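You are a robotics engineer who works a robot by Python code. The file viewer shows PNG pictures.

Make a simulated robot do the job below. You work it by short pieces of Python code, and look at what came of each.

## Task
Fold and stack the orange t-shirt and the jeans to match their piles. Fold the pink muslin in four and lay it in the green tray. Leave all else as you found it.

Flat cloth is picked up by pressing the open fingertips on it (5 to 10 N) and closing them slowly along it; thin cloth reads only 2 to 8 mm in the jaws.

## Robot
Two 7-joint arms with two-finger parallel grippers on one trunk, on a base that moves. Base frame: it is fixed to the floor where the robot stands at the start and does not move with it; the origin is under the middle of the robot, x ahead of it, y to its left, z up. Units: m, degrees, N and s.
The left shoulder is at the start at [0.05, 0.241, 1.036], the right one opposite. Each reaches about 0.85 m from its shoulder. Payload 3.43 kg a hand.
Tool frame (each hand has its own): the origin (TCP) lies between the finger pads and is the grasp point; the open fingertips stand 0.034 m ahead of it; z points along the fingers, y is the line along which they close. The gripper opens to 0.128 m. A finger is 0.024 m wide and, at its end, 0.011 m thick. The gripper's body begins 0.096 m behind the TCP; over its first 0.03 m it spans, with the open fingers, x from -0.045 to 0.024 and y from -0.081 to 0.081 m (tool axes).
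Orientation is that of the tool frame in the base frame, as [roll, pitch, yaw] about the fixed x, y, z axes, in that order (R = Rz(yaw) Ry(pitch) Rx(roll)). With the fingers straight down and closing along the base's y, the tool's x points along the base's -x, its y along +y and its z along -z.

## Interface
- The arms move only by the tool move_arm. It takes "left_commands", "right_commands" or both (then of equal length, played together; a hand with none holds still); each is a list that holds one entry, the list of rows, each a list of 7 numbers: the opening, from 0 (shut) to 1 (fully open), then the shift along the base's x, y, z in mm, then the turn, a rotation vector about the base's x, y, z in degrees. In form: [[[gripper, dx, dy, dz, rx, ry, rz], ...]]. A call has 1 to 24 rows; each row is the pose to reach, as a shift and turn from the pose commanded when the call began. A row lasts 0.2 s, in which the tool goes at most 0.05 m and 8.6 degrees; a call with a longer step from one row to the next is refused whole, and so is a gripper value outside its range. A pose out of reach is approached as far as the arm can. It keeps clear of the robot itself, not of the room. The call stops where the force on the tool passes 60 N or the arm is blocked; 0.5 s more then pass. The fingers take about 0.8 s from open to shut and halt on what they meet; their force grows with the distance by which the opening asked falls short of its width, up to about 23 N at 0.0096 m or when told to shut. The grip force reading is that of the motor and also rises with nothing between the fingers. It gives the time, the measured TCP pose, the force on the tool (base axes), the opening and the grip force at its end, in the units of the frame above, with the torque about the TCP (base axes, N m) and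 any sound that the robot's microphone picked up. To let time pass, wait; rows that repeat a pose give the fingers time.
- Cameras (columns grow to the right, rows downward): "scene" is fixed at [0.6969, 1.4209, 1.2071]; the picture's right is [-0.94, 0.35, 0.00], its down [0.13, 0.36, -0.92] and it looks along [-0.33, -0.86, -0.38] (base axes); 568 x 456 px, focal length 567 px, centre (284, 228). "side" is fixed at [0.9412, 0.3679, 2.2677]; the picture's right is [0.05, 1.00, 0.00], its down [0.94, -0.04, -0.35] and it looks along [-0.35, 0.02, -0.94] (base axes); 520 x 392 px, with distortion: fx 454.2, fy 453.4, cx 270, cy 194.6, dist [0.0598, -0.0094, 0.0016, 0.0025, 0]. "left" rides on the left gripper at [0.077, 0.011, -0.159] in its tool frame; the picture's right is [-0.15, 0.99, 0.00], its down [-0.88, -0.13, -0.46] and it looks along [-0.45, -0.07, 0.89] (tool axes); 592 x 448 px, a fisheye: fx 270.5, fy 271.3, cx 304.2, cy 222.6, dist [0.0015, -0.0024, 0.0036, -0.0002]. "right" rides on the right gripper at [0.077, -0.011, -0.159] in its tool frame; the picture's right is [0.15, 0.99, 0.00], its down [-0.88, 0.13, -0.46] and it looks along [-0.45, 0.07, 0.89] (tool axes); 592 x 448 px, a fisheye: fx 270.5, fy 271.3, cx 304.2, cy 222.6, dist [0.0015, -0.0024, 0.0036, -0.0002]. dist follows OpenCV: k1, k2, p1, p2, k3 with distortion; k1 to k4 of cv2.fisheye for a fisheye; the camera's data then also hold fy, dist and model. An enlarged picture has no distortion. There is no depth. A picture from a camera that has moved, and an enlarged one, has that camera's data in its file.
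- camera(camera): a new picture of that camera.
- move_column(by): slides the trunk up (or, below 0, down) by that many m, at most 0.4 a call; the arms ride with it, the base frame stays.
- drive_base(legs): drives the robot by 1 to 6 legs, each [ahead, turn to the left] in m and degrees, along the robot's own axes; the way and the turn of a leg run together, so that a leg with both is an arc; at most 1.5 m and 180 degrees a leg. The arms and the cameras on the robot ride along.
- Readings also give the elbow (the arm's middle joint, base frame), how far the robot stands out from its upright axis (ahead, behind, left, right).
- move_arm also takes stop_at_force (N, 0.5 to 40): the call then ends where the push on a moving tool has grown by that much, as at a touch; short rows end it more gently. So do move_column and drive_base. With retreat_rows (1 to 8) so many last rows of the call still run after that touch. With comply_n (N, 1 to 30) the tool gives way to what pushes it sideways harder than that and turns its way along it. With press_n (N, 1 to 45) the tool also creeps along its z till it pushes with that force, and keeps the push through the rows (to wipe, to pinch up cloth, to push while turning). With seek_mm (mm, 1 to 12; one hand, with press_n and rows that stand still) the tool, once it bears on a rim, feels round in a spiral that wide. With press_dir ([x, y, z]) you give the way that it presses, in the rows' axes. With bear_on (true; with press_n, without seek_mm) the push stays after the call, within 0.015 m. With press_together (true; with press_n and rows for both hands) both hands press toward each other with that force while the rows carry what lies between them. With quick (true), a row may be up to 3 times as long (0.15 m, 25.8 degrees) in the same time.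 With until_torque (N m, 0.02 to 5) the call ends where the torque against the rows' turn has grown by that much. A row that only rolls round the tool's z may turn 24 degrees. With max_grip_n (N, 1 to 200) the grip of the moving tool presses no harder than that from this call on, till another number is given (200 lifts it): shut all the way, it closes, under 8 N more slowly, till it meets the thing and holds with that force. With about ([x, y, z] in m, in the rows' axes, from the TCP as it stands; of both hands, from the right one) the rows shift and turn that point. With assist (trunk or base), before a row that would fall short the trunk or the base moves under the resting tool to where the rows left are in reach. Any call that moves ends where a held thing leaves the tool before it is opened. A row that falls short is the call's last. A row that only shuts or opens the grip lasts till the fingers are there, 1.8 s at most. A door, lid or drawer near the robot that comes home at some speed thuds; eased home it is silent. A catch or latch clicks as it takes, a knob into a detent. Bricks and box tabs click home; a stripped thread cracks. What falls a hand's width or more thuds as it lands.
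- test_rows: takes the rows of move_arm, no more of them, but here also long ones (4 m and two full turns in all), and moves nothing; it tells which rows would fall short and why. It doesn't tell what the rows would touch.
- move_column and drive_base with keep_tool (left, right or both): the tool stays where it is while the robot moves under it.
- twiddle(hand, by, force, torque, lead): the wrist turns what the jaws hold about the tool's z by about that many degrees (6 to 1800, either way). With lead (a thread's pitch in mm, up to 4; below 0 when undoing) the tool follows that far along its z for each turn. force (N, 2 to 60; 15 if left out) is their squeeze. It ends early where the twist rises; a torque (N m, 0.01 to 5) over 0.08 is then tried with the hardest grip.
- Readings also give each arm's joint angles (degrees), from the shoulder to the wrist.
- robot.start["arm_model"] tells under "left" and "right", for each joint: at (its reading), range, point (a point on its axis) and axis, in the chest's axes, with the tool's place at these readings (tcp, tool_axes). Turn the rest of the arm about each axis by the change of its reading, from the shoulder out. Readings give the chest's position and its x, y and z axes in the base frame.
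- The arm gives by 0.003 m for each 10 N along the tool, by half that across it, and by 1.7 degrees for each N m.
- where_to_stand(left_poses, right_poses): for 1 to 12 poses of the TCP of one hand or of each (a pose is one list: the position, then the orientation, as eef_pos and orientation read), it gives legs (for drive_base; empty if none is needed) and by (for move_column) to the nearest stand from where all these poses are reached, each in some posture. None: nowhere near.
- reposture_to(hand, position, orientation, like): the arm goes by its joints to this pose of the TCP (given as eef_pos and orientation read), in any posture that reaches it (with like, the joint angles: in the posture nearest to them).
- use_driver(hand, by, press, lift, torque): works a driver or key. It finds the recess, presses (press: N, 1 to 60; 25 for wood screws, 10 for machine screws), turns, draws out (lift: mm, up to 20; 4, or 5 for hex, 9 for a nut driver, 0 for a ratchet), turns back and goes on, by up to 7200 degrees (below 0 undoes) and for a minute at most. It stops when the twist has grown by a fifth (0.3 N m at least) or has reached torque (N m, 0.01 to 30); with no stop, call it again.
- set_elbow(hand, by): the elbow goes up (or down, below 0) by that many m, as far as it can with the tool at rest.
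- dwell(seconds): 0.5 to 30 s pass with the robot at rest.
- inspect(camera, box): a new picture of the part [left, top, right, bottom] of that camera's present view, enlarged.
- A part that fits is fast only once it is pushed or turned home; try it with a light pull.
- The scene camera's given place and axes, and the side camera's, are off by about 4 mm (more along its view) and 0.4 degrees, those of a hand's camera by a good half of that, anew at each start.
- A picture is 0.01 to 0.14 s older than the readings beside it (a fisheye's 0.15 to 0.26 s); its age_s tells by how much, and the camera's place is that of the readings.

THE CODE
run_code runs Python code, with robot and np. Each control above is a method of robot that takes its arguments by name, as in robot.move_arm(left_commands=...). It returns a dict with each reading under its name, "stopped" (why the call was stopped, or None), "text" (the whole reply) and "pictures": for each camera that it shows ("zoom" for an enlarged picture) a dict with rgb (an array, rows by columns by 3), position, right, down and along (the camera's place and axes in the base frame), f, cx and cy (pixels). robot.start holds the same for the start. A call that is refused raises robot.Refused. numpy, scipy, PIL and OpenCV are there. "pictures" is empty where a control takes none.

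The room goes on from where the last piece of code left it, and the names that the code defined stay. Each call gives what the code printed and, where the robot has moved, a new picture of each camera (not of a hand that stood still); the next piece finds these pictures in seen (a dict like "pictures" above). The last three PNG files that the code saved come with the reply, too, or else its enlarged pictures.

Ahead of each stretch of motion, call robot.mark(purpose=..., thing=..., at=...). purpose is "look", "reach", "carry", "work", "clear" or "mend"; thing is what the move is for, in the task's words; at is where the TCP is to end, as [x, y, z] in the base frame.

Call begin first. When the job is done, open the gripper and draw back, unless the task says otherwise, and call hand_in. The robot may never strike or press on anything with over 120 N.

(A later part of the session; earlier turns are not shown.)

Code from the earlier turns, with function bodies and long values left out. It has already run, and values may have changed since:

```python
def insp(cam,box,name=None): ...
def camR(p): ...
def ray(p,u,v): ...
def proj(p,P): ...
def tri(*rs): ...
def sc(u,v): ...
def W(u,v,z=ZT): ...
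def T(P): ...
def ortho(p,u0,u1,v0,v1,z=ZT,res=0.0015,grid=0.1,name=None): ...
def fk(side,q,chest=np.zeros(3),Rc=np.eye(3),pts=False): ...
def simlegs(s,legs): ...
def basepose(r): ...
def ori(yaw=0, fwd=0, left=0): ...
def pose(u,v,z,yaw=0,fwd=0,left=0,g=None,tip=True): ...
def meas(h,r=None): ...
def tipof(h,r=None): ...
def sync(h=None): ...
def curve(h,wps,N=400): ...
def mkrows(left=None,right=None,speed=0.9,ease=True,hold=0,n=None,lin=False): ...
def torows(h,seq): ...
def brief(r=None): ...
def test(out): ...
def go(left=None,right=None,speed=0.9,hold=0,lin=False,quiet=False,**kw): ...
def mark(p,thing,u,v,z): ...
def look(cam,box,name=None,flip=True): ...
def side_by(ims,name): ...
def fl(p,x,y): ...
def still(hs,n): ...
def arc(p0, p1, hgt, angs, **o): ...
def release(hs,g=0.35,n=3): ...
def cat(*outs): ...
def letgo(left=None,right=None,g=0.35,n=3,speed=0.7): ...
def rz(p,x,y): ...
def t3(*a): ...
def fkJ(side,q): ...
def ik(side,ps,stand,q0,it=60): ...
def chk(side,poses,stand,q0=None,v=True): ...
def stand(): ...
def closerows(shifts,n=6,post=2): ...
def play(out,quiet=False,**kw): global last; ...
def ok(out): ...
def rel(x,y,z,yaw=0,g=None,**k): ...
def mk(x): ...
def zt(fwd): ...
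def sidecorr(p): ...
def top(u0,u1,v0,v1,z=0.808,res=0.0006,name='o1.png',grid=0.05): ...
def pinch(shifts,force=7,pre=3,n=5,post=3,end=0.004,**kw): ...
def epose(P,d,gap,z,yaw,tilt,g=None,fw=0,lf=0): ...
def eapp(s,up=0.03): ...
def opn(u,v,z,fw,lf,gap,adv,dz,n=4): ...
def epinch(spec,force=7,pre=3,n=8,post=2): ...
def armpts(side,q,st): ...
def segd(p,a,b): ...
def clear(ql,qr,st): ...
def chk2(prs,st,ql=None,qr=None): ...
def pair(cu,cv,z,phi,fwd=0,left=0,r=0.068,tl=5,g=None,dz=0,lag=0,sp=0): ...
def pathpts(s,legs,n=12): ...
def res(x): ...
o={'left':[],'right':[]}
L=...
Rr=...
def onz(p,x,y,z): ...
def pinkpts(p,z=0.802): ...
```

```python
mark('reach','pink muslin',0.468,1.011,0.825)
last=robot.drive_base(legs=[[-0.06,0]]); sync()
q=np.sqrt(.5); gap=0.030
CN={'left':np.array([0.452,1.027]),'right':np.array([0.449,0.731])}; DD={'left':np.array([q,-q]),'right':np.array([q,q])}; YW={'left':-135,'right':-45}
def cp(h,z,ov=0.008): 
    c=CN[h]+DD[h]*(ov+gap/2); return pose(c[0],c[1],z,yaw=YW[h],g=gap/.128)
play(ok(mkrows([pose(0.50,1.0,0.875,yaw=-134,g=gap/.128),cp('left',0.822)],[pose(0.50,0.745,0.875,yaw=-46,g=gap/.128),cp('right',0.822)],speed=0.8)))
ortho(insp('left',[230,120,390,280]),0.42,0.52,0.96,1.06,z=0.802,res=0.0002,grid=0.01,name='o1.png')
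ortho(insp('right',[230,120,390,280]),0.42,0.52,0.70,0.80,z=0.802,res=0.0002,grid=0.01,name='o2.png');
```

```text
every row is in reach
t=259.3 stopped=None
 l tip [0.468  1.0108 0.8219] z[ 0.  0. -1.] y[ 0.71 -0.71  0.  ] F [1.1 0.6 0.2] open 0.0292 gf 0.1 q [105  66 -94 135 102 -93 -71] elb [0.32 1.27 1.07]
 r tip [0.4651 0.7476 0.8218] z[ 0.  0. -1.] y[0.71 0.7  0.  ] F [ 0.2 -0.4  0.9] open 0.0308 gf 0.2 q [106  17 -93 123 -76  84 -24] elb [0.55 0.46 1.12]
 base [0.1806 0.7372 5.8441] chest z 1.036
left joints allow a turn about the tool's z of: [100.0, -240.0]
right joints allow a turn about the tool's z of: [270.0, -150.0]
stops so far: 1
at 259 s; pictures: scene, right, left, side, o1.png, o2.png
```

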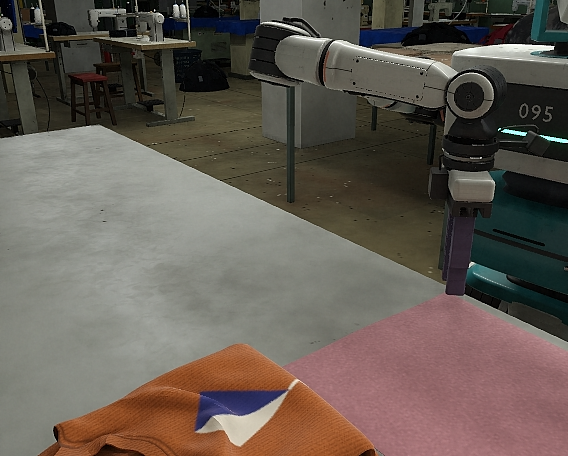

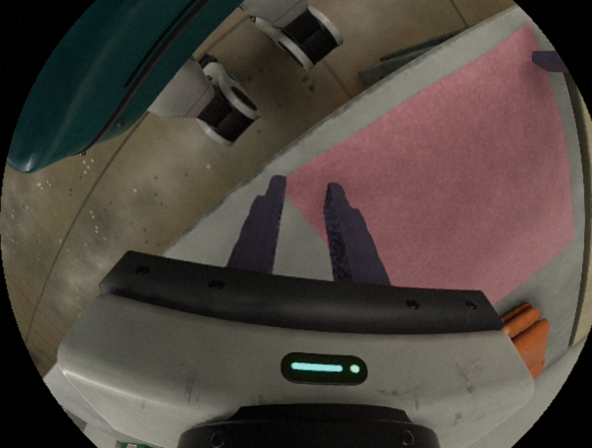

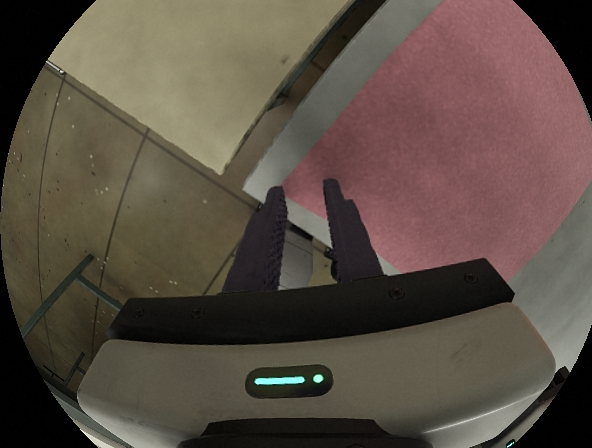

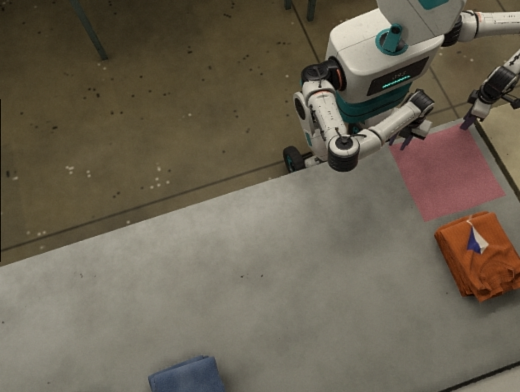

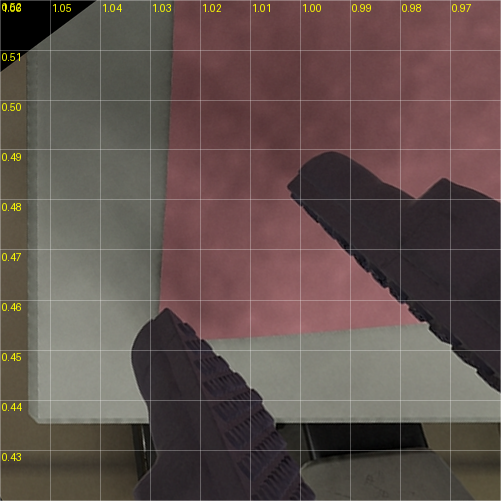

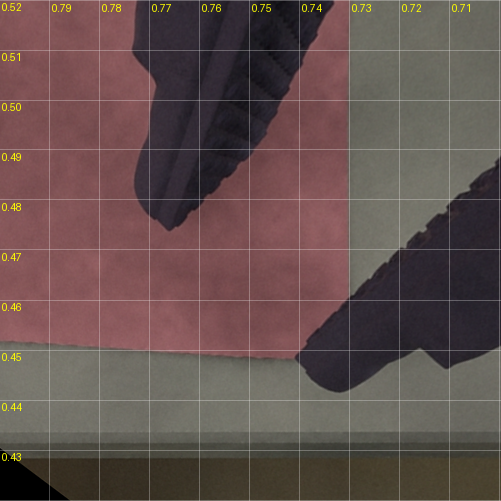

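```python
CN={'left':np.array([0.4512,1.0287]),'right':np.array([0.4472,0.7303])}
go([cp('left',0.802)],[cp('right',0.802)],speed=0.25,quiet=True)
pinch({h:DD[h]*(gap-0.002)/2 for h in DD},force=7,pre=2,n=4,post=4,end=0.002)
look('left',[240,130,380,250],'a.png',flip=False);look('right',[240,130,380,250],'b.png',flip=False);look('scene',[400,250,500,330],'c.png');
```

```text
t=262.3 stopped=None
 l tip [0.4766 1.0026 0.8015] z[ 0. -0. -1.] y[ 0.71 -0.71  0.  ] F [-1.2  2.7  8.4] open 0.0018 gf 22.6 q [102  64 -95 134  98 -90 -70] elb [0.33 1.27 1.07]
 r tip [0.4724 0.7563 0.8009] z[-0.  0. -1.] y[ 0.71  0.71 -0.  ] F [-1.4 -0.7  5.4] open 0.0020 gf 22.8 q [104  16 -95 120 -79  82 -25] elb [0.56 0.47 1.11]
 base [0.1799 0.737  5.8441] chest z 1.036
left joints allow a turn about the tool's z of: [100.0, -240.0]
right joints allow a turn about the tool's z of: [260.0, -140.0]
stops so far: 1
at 262 s; pictures: scene, right, left, side, a.png, b.png, c.png
```

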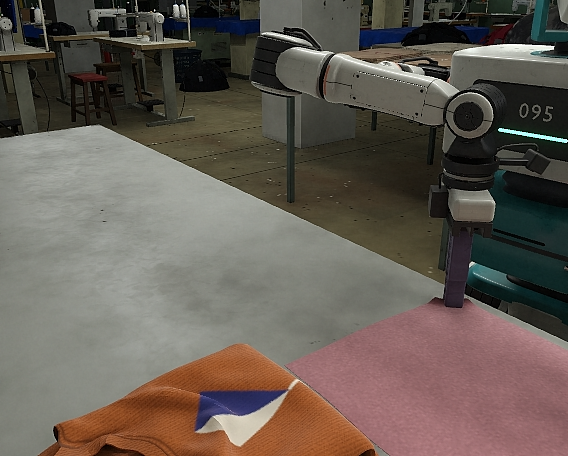

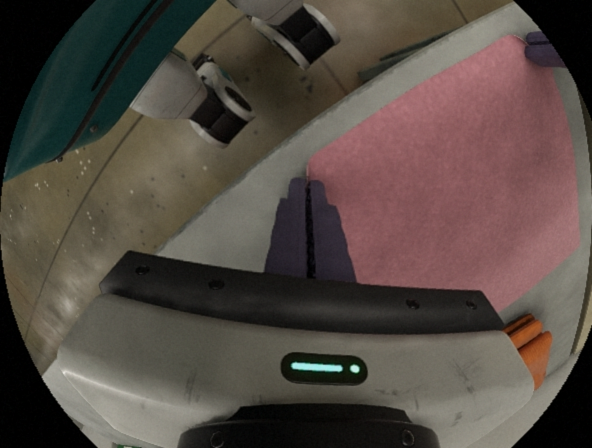

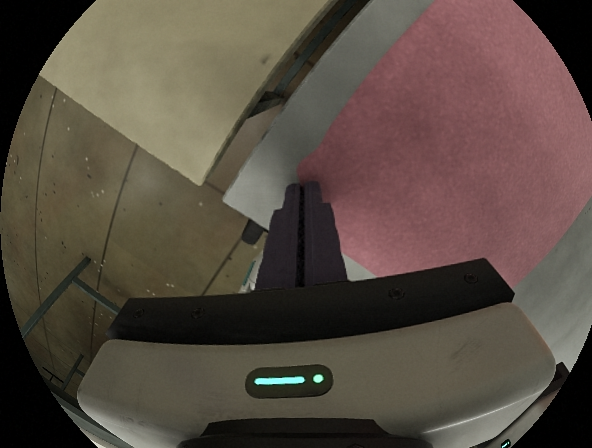

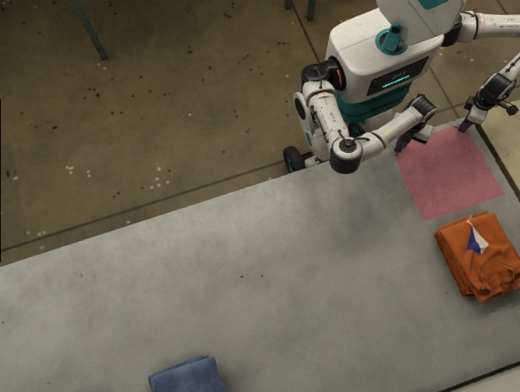

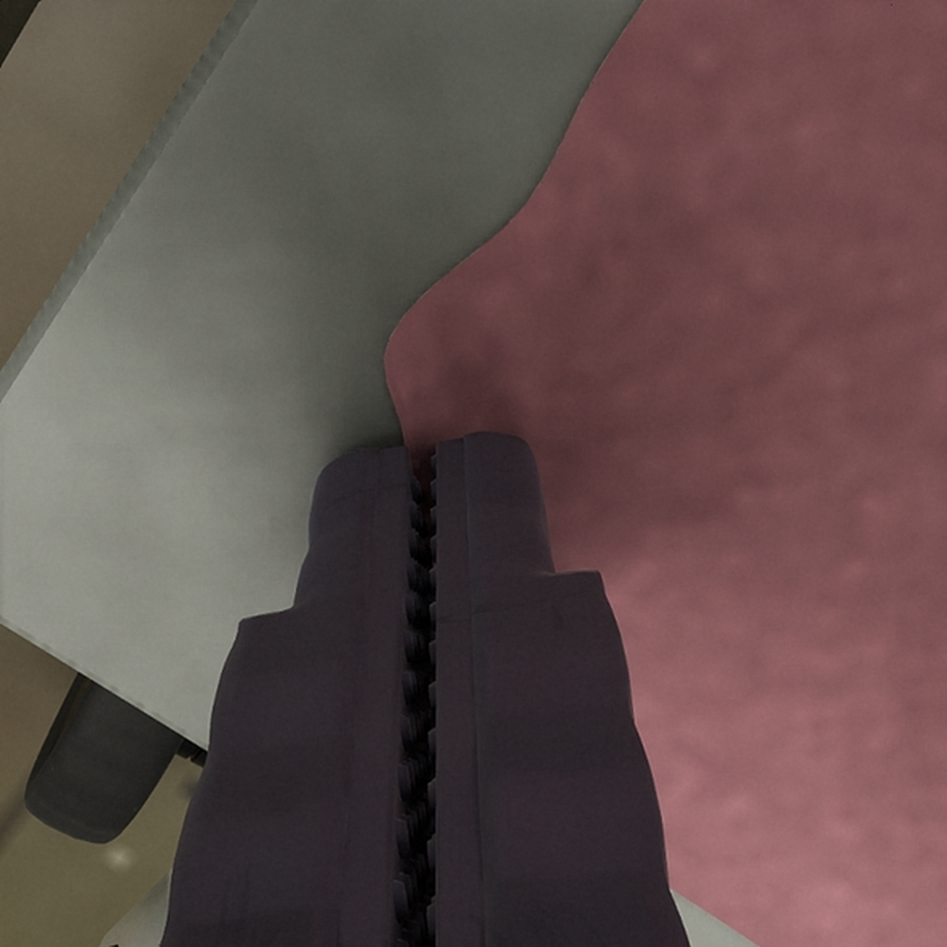

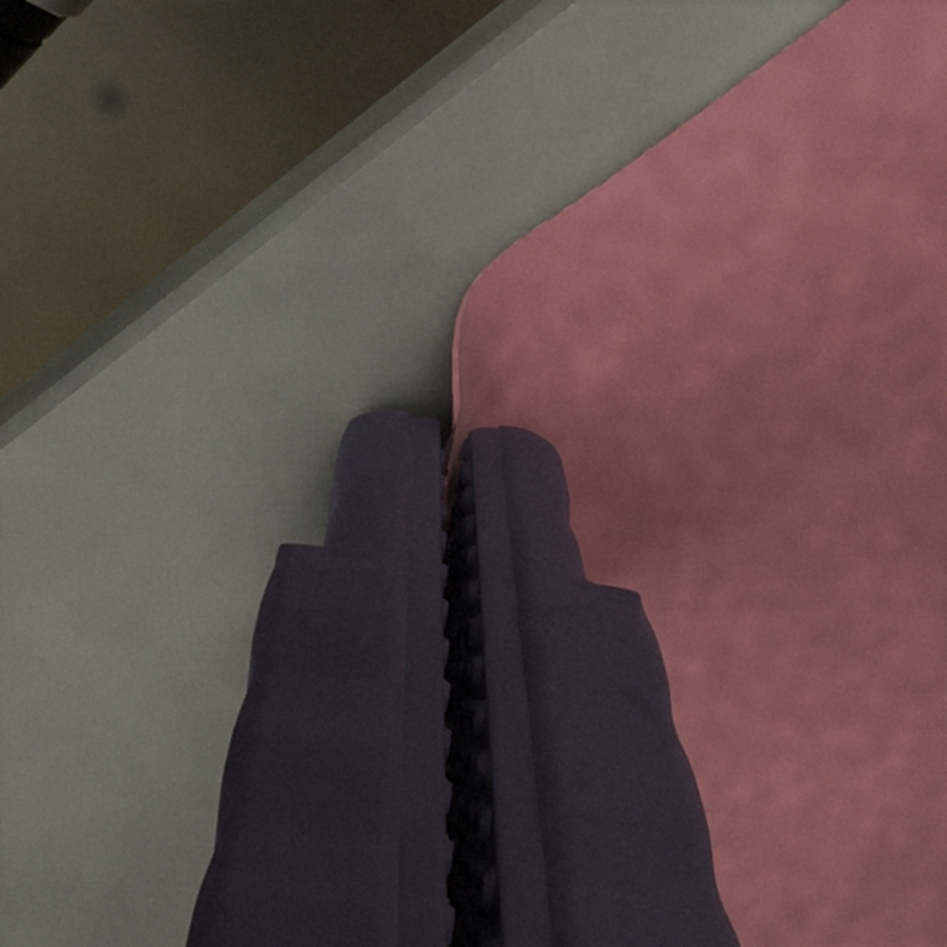

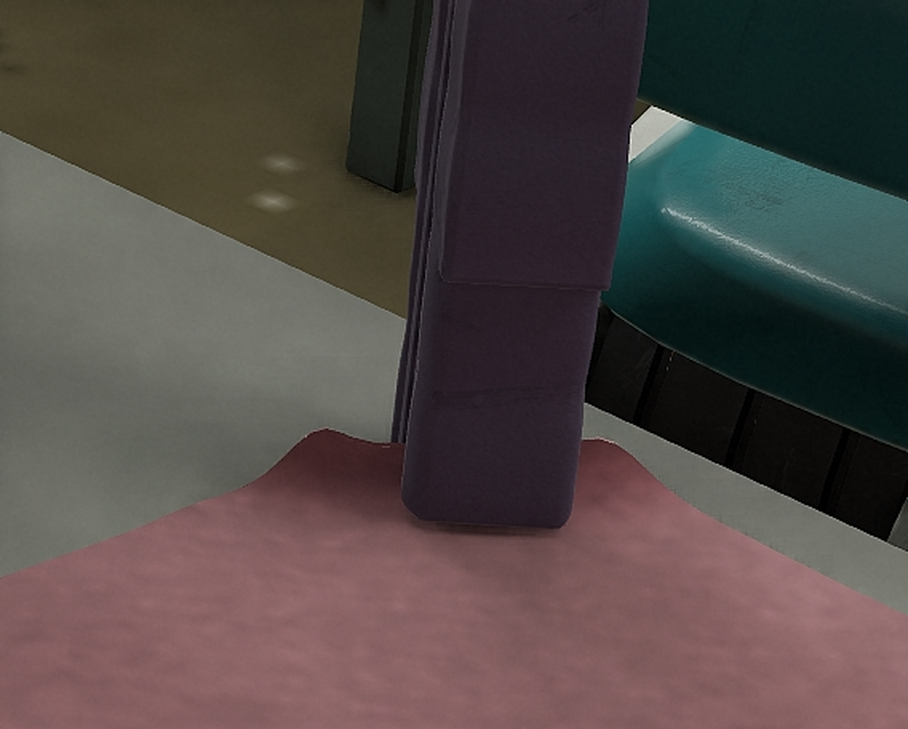

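```python
mark('work','pink muslin',0.70,1.0,0.835)
pts=[(0.487,0.826,2,0),(0.54,0.872,22,2),(0.598,0.914,45,6),(0.655,0.875,70,12),(0.70,0.835,86,18)]
L=[pose(u+0.002,1.003-0.004*(u-0.475)/0.24,z,yaw=-135+a,fwd=-ln*.8,left=-ln*.6*a/90) for u,z,a,ln in pts]
Rr=[pose(u-0.002,0.756-0.004*(u-0.475)/0.24,z,yaw=-45-a,fwd=-ln*.8,left=ln*.6*a/90) for u,z,a,ln in pts]
play(ok(mkrows(L,Rr,speed=0.6)))
look('scene',[250,250,568,456],'c.png');
```

```text
every row is in reach
t=263.2 stopped=stopped in row 3 (left hand): the held thing left the tool; the commanded pose is now the measured one
 l tip [0.4965 1.0029 0.8362] z[-0. -0. -1.] y[ 0.77 -0.64 -0.  ] F [ 0.6  1.9 -0.6] open 0.0000 gf 18.1 q [105  61 -92 129 103 -94 -68] elb [0.34 1.26 1.08]
 r tip [0.4924 0.7554 0.8356] z[-0.  0. -1.] y[ 0.76  0.64 -0.  ] F [-0.1 -1.   0.2] open 0.0020 gf 23.2 q [107  17 -92 117 -74  86 -26] elb [0.55 0.46 1.12]
 base [0.1804 0.7374 5.8441] chest z 1.036
left joints allow a turn about the tool's z of: [100.0, -240.0]
right joints allow a turn about the tool's z of: [260.0, -150.0]
stops so far: 1
stopped in row 3 (left hand): the held thing left the tool; the commanded pose is now the measured one
at 263 s; pictures: scene, right, left, side, c.png
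```

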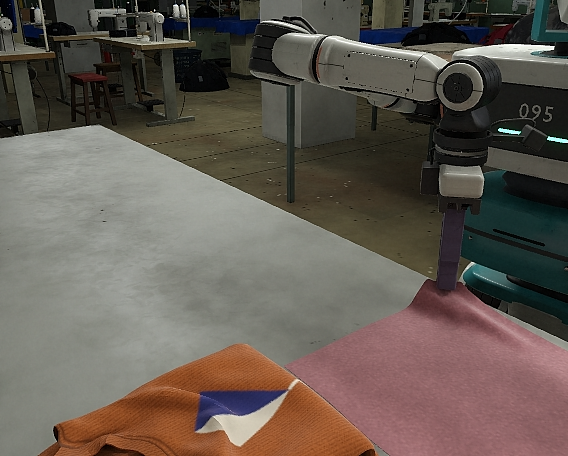

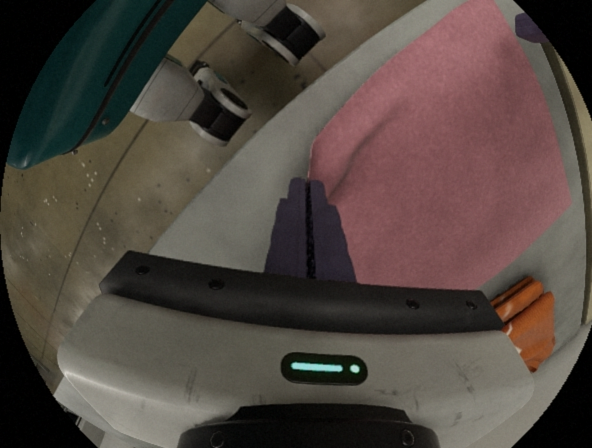

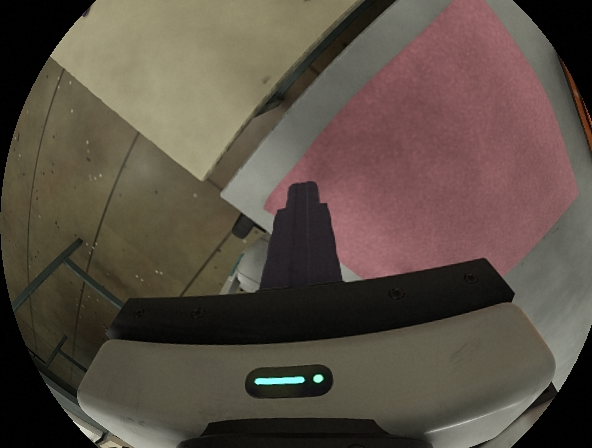

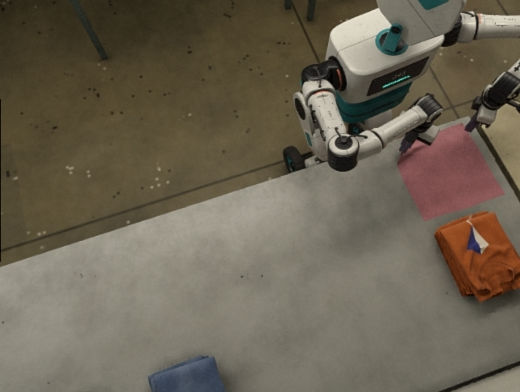

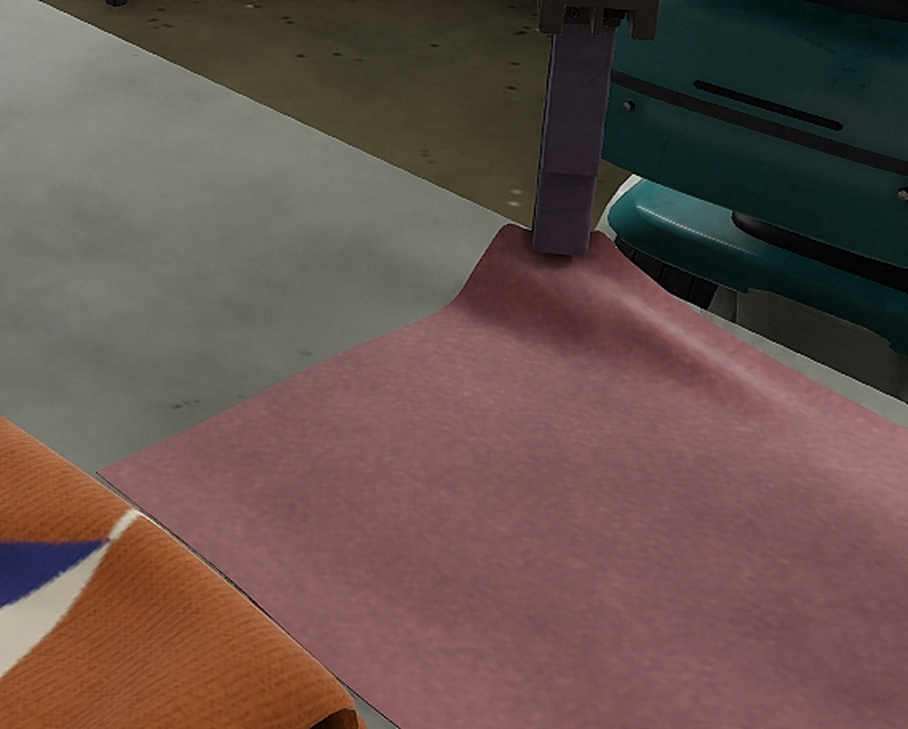

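```python
ortho(insp('left',[220,100,400,280]),0.42,0.54,0.94,1.06,z=0.802,res=0.0002,grid=0.01,name='o1.png')
ortho(seen['left'],0.42,0.78,0.70,1.06,z=0.802,res=0.0005,grid=0.02,name='o2.png');
```

```text
at 263 s; pictures: o1.png, o2.png
```

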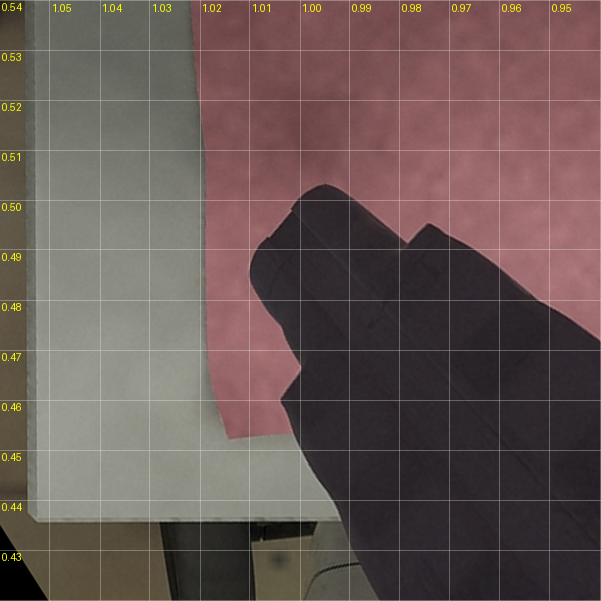

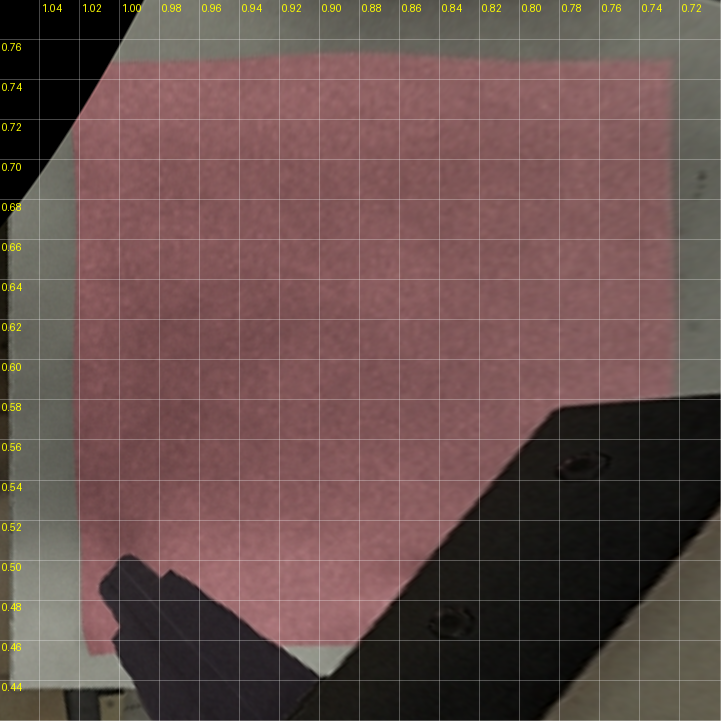

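```python
mark('mend','pink muslin',0.49,0.982,0.802)
gap=0.042; CN['left']=np.array([0.454,1.018])
c=CN['left']+DD['left']*(0.012+gap/2)
out=mkrows([pose(c[0]+0.003,c[1]+0.001,0.822,yaw=-134,g=gap/.128),pose(c[0],c[1],0.802,yaw=-135)],None,speed=0.22)
play(ok(out),quiet=True)
pinch({'left':DD['left']*(gap-0.002)/2},force=7.5,pre=2,n=7,post=4,end=0.002)
look('left',[240,130,380,250],'a.png',flip=False);look('right',[470,0,592,110],'b.png',flip=False);
```

```text
every row is in reach
t=267.3 stopped=None
 l tip [0.4911 0.9809 0.8015] z[-0.    0.01 -1.  ] y[ 0.71 -0.71 -0.01] F [-2.4  4.7  8.3] open 0.0032 gf 2.7 q [100  57 -93 131  97 -91 -67] elb [0.36 1.25 1.07]
 r tip [0.492  0.7554 0.8359] z[-0.  0. -1.] y[ 0.76  0.65 -0.  ] F [-0.5 -0.7 -0.5] open 0.0020 gf 23.0 q [107  17 -92 117 -74  86 -26] elb [0.55 0.46 1.12]
 base [0.1799 0.7371 5.8441] chest z 1.036
left joints allow a turn about the tool's z of: [100.0, -240.0]
stops so far: 1
at 267 s; pictures: scene, left, side, a.png, b.png
```

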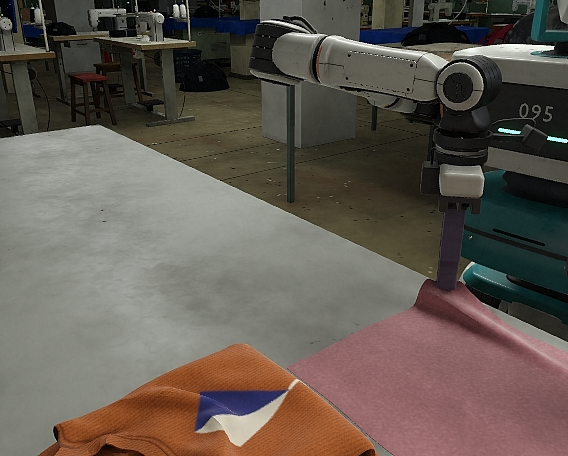

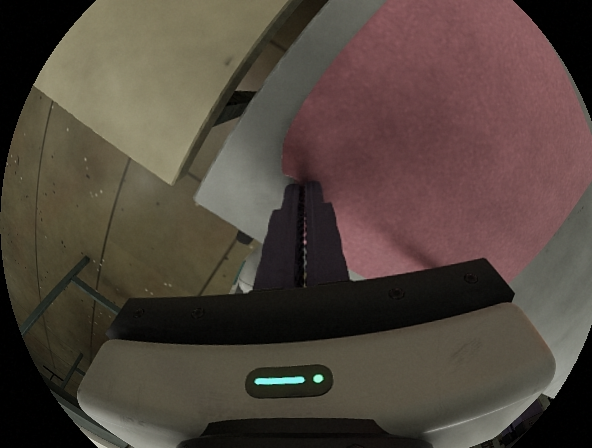

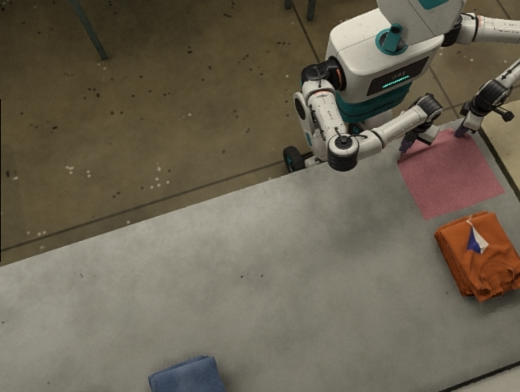

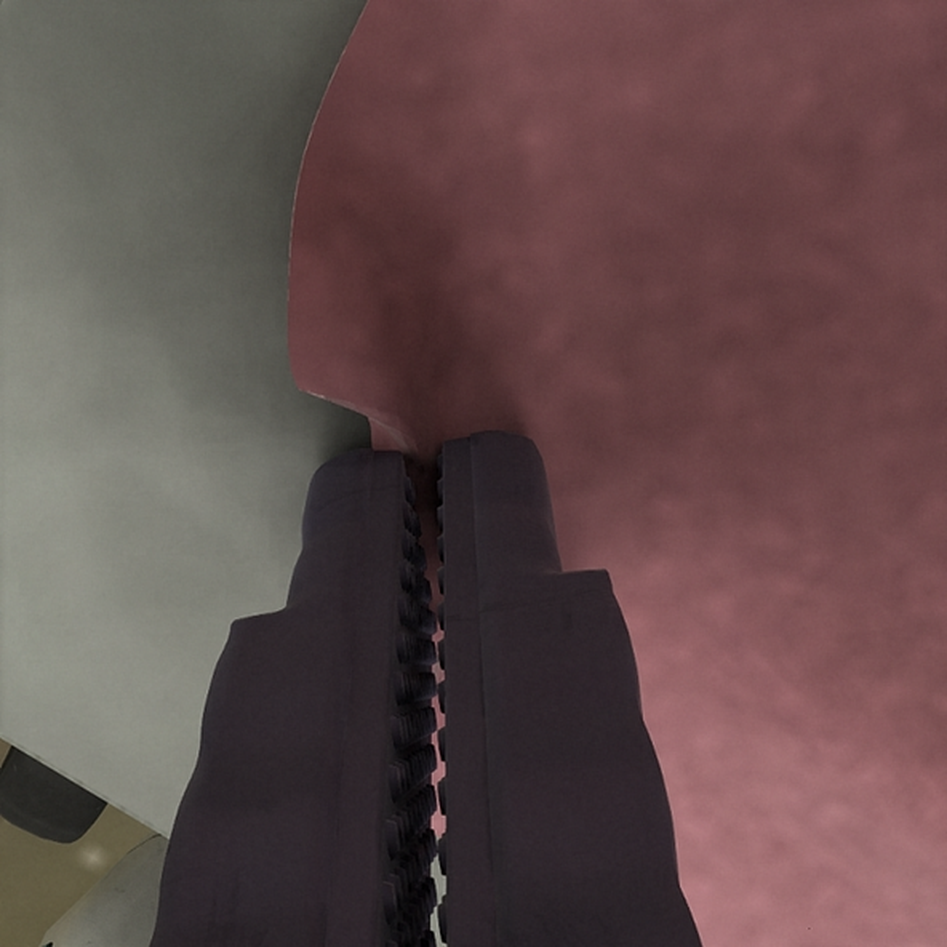

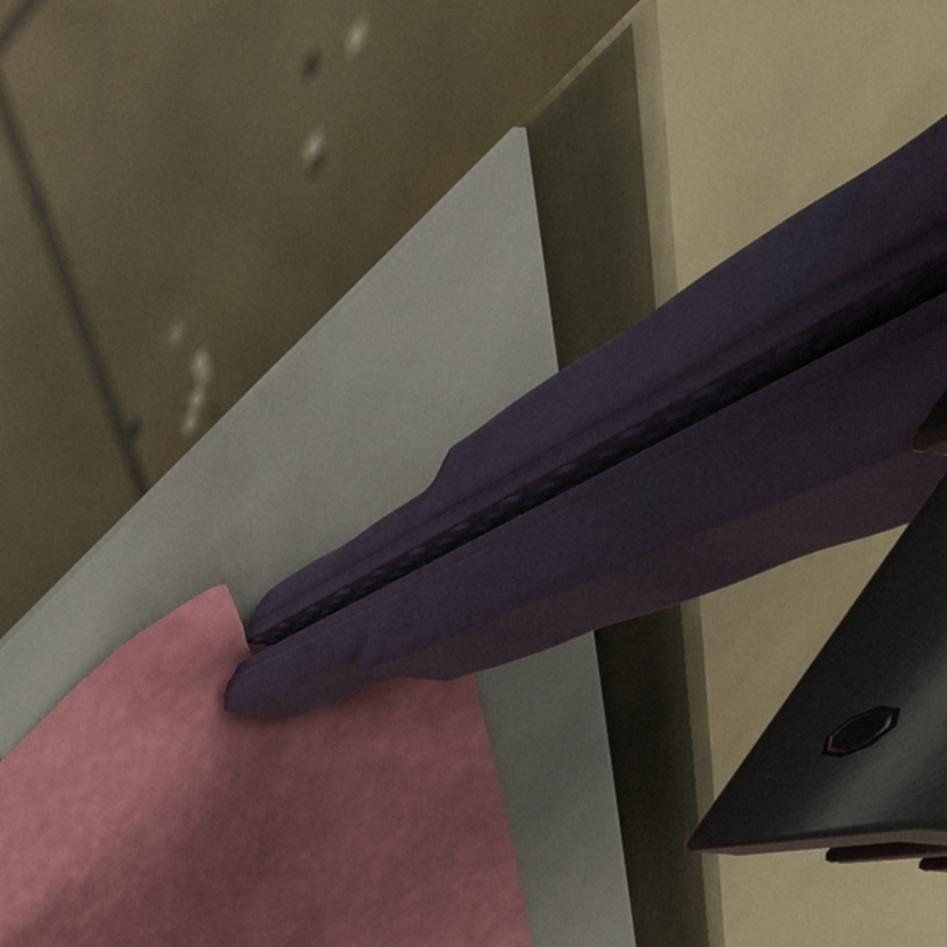

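```python
play(ok(mkrows([pose(0.494,0.982,0.812,yaw=-134),pose(0.505,0.984,0.832,yaw=-130)],None,speed=0.15)))
look('left',[220,100,400,280],'a.png',flip=False);look('right',[440,0,592,130],'b.png',flip=False);
```

```text
every row is in reach
t=268.9 stopped=None
 l tip [0.5052 0.9835 0.8324] z[ 0.  0. -1.] y[ 0.76 -0.65  0.  ] F [-0.7 -0.8 -3.4] open 0.0016 gf 22.9 q [103  57 -90 127 102 -94 -65] elb [0.36 1.25 1.08]
 r tip [0.4923 0.7555 0.8358] z[-0.  0. -1.] y[ 0.76  0.65 -0.  ] F [-0.1 -0.4 -0.2] open 0.0020 gf 22.8 q [107  17 -92 117 -74  86 -26] elb [0.55 0.46 1.12]
 base [0.1804 0.7374 5.8441] chest z 1.036
left joints allow a turn about the tool's z of: [110.0, -240.0]
stops so far: 1
at 269 s; pictures: scene, left, side, a.png, b.png
```

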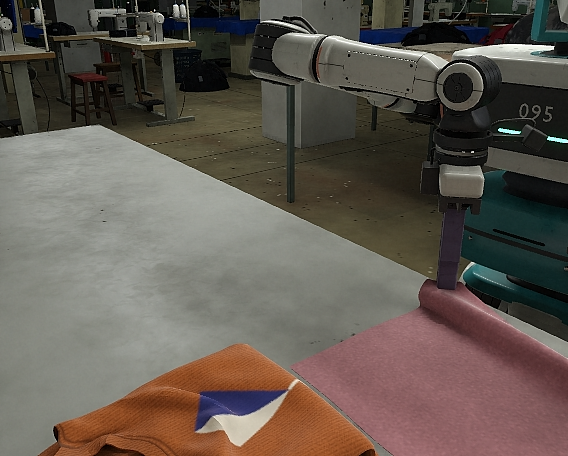

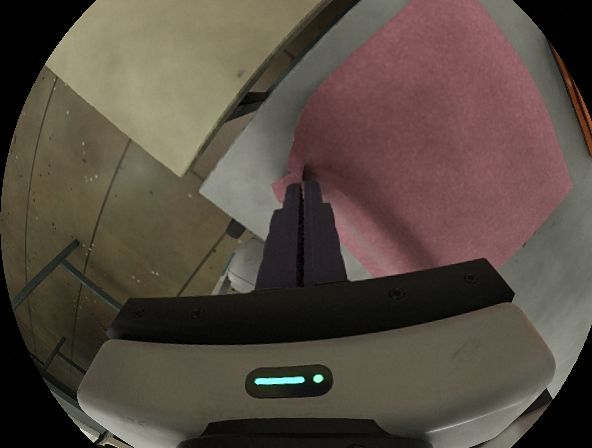

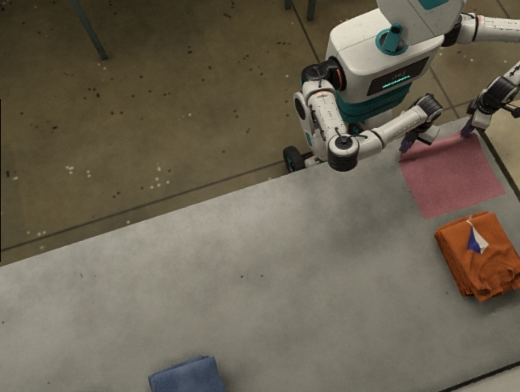

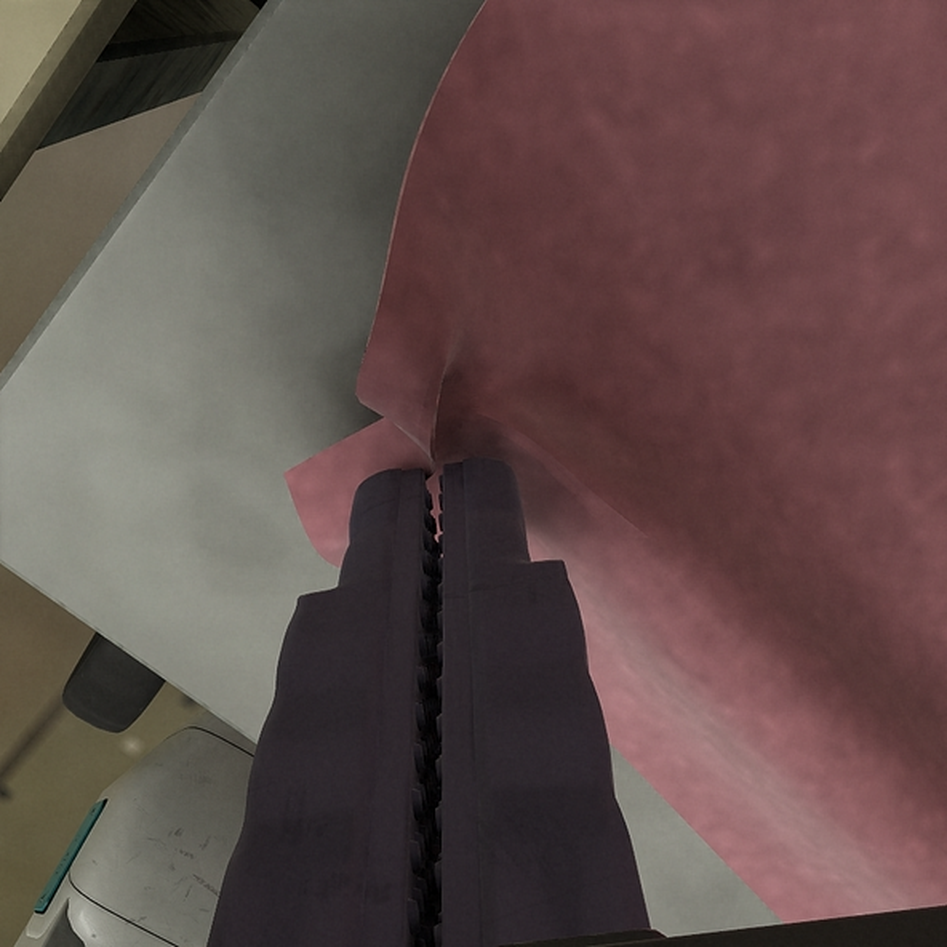

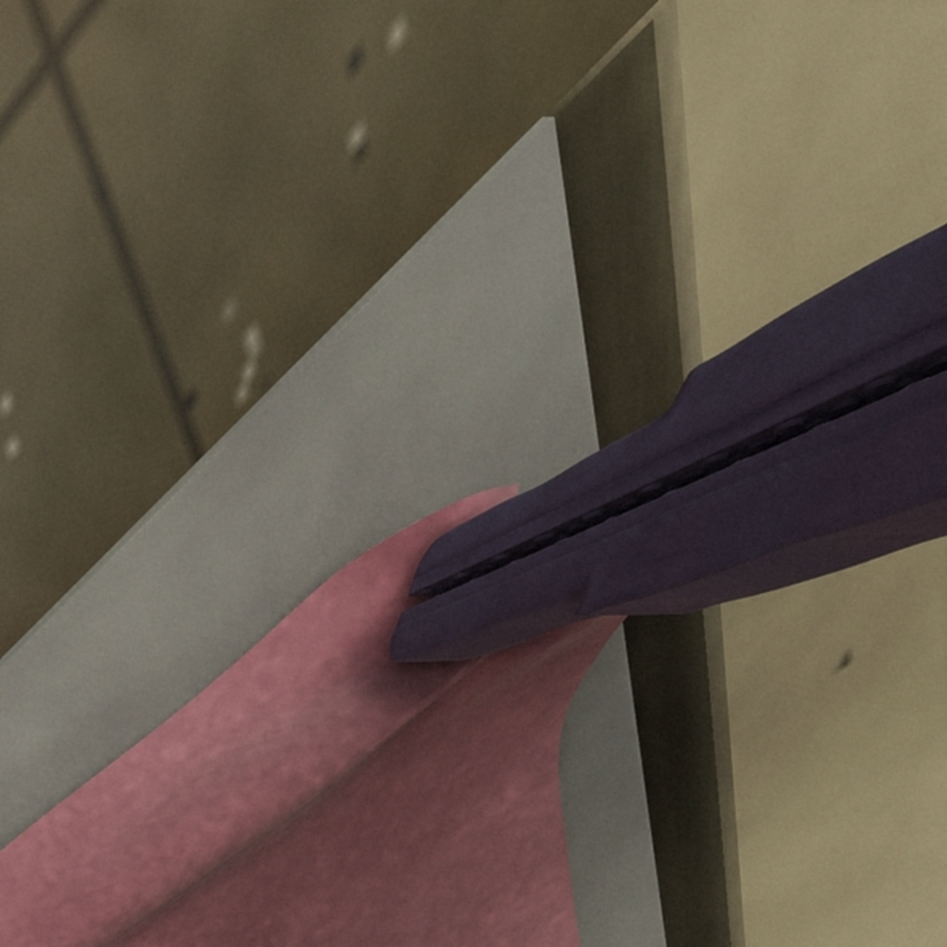

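```python
pl=robot.camera(camera='left')['pictures']['left']; pr=robot.camera(camera='right')['pictures']['right']
ortho(pl,0.42,0.78,0.70,1.06,z=0.802,res=0.0005,grid=0.02,name='o1.png')
ortho(pr,0.42,0.78,0.70,1.06,z=0.802,res=0.0005,grid=0.02,name='o2.png')
top(0.42,0.78,0.70,1.06,0.802,0.0005,'o3.png',grid=0.02);
```

```text
at 269 s; pictures: o1.png, o2.png, o3.png
```

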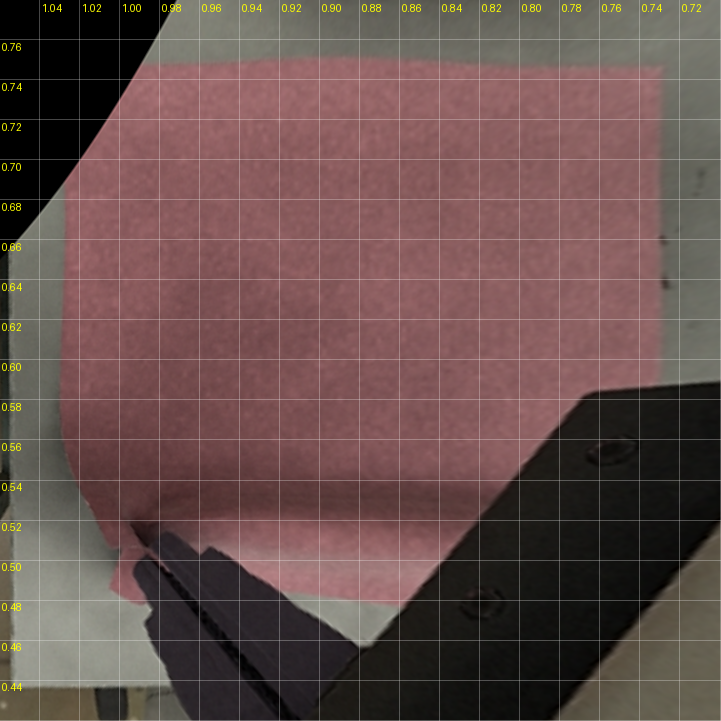

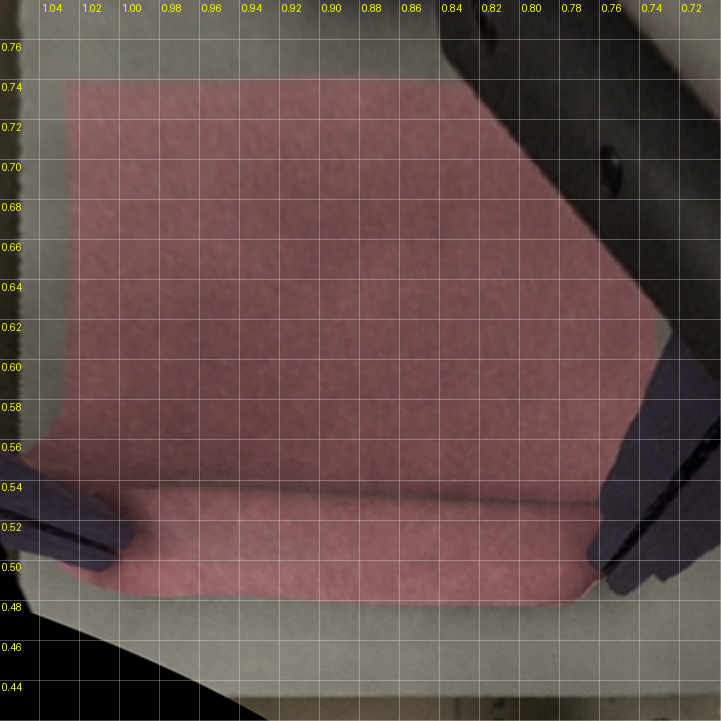

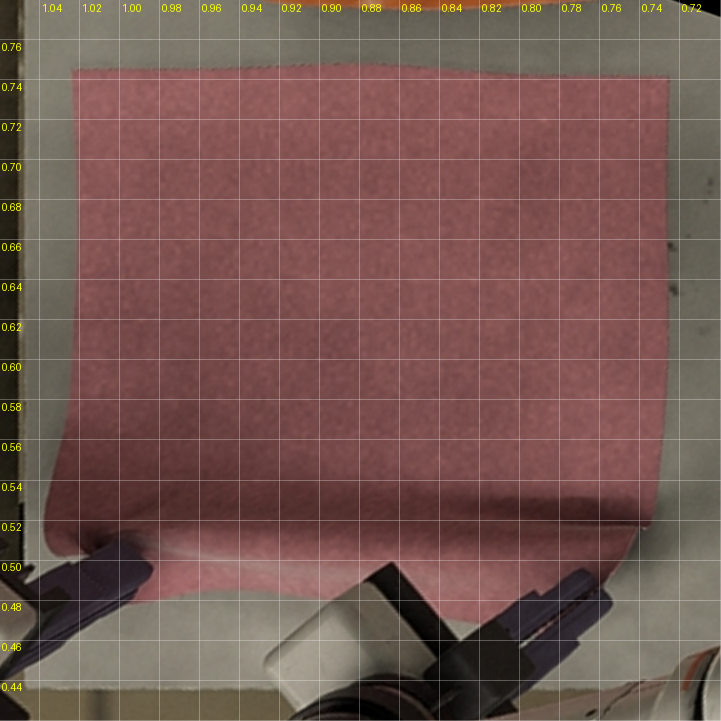

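```python
mark('work','pink muslin',0.63,0.993,0.905)
L=[pose(0.535,0.985,0.868,yaw=-118,fwd=-5),pose(0.568,0.986,0.902,yaw=-102,fwd=-12)]
Rr=[pose(0.528,0.752,0.870,yaw=-62,fwd=-5),pose(0.564,0.749,0.904,yaw=-78,fwd=-12)]
play(ok(mkrows(L,Rr,speed=0.45)),quiet=True)
if not last['stopped']:
    last=robot.drive_base(legs=[[0.065,0]]); sync()
brief()
look('scene',[250,200,568,456],'c.png');
```

```text
every row is in reach
t=272.2 stopped=None
 l tip [0.6317 0.992  0.9018] z[-0.21 -0.   -0.98] y[ 0.96 -0.21 -0.2 ] F [-2.2 -2.1 -2.1] open 0.0016 gf 23.0 q [ 110   42  -94   96  116 -106  -52] elb [0.48 1.2  1.12]
 r tip [0.6275 0.7562 0.9038] z[-0.2   0.   -0.98] y[ 0.96  0.21 -0.2 ] F [-0.8  0.8  0.5] open 0.0020 gf 23.3 q [109  17 -90  90 -60  97 -21] elb [0.61 0.47 1.13]
 base [0.2438 0.7438 5.8441] chest z 1.035
stops so far: 1
at 272 s; pictures: scene, right, left, side, c.png
```

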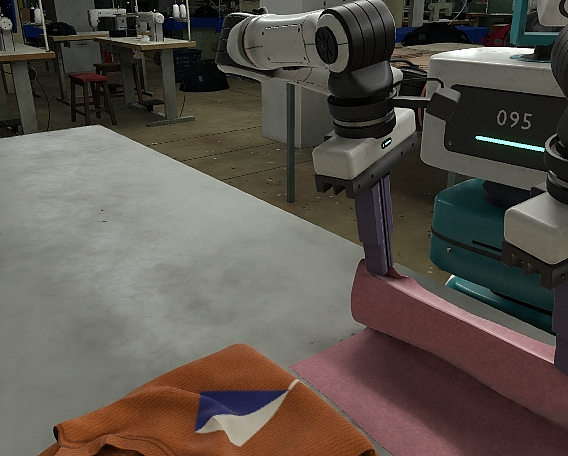

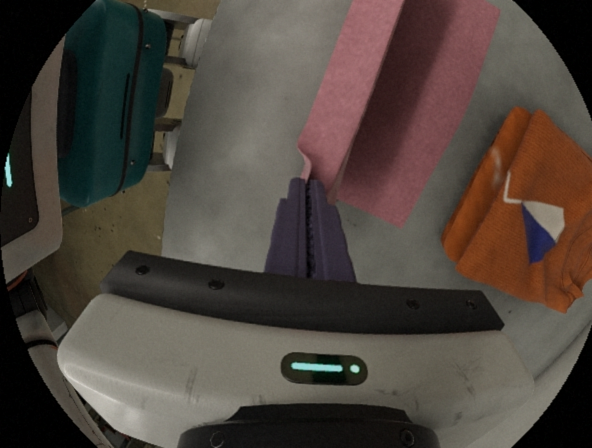

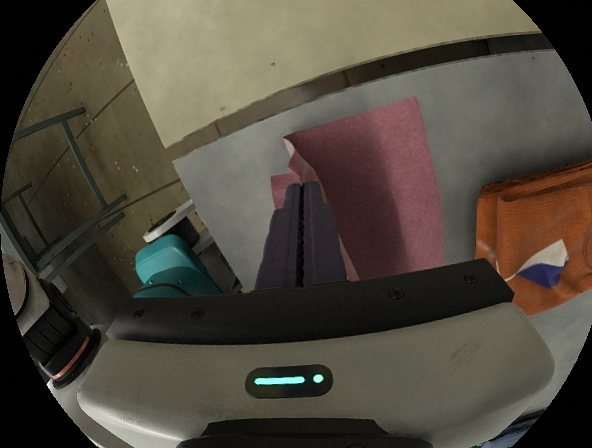

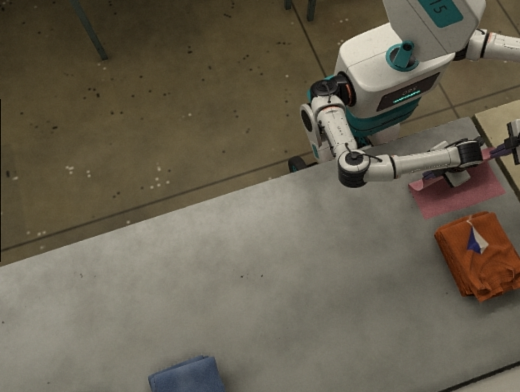

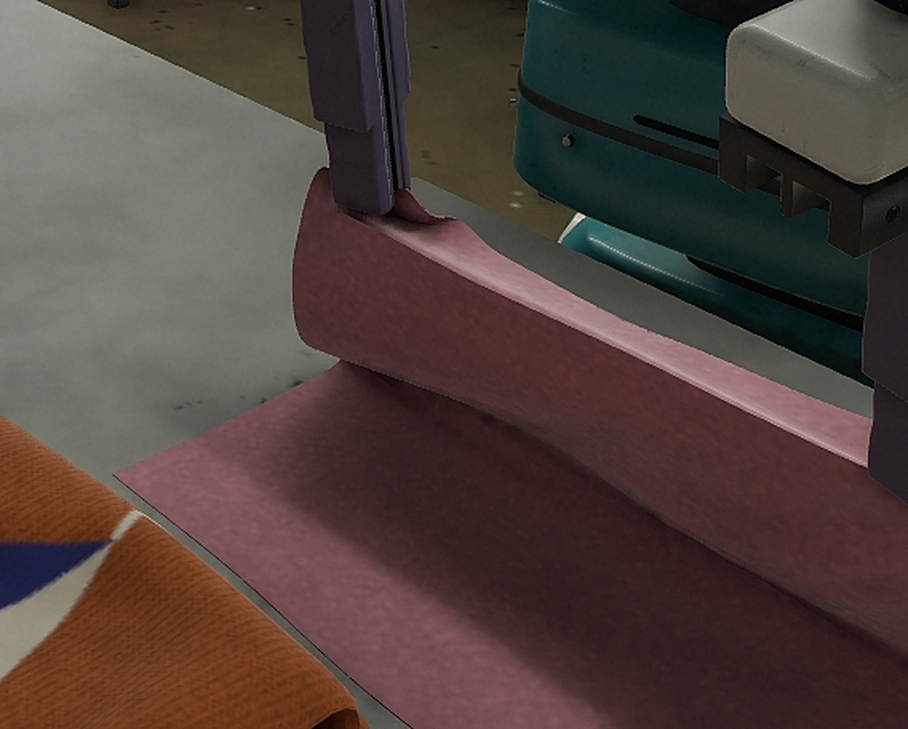

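```python
mark('work','pink muslin',0.695,0.996,0.83)
L=[pose(0.665,0.994,0.868,yaw=-82,fwd=-24),pose(0.695,0.996,0.830,yaw=-68,fwd=-35)]
Rr=[pose(0.661,0.755,0.870,yaw=-100,fwd=-24),pose(0.692,0.754,0.832,yaw=-122,fwd=-35)]
for nm,(p,R,_) in (('l',L[-1]),('r',Rr[-1])):
    print(nm,[T(p+R.apply(x)) for x in ([0.024,0.081,-0.096],[0.024,-0.081,-0.096],[-0.045,0.081,-0.096],[-0.045,-0.081,-0.096],[0.097,0,-0.15])])
out=mkrows(L,Rr,speed=0.6); print(test(out)['text'])
```

```text
l [array([0.8237, 1.0486, 0.8986]), array([0.7007, 0.9879, 0.9847]), array([0.8449, 0.9846, 0.8837]), array([0.7219, 0.9239, 0.9699]), array([0.7708, 1.0859, 1.0016])]
r [array([0.8333, 0.7314, 0.8918]), array([0.7207, 0.8173, 0.9706]), array([0.8033, 0.6729, 0.9128]), array([0.6908, 0.7588, 0.9916]), array([0.8396, 0.8363, 0.9532])]
every row is in reach
every row is in reach
at 272 s; pictures: scene, side
```

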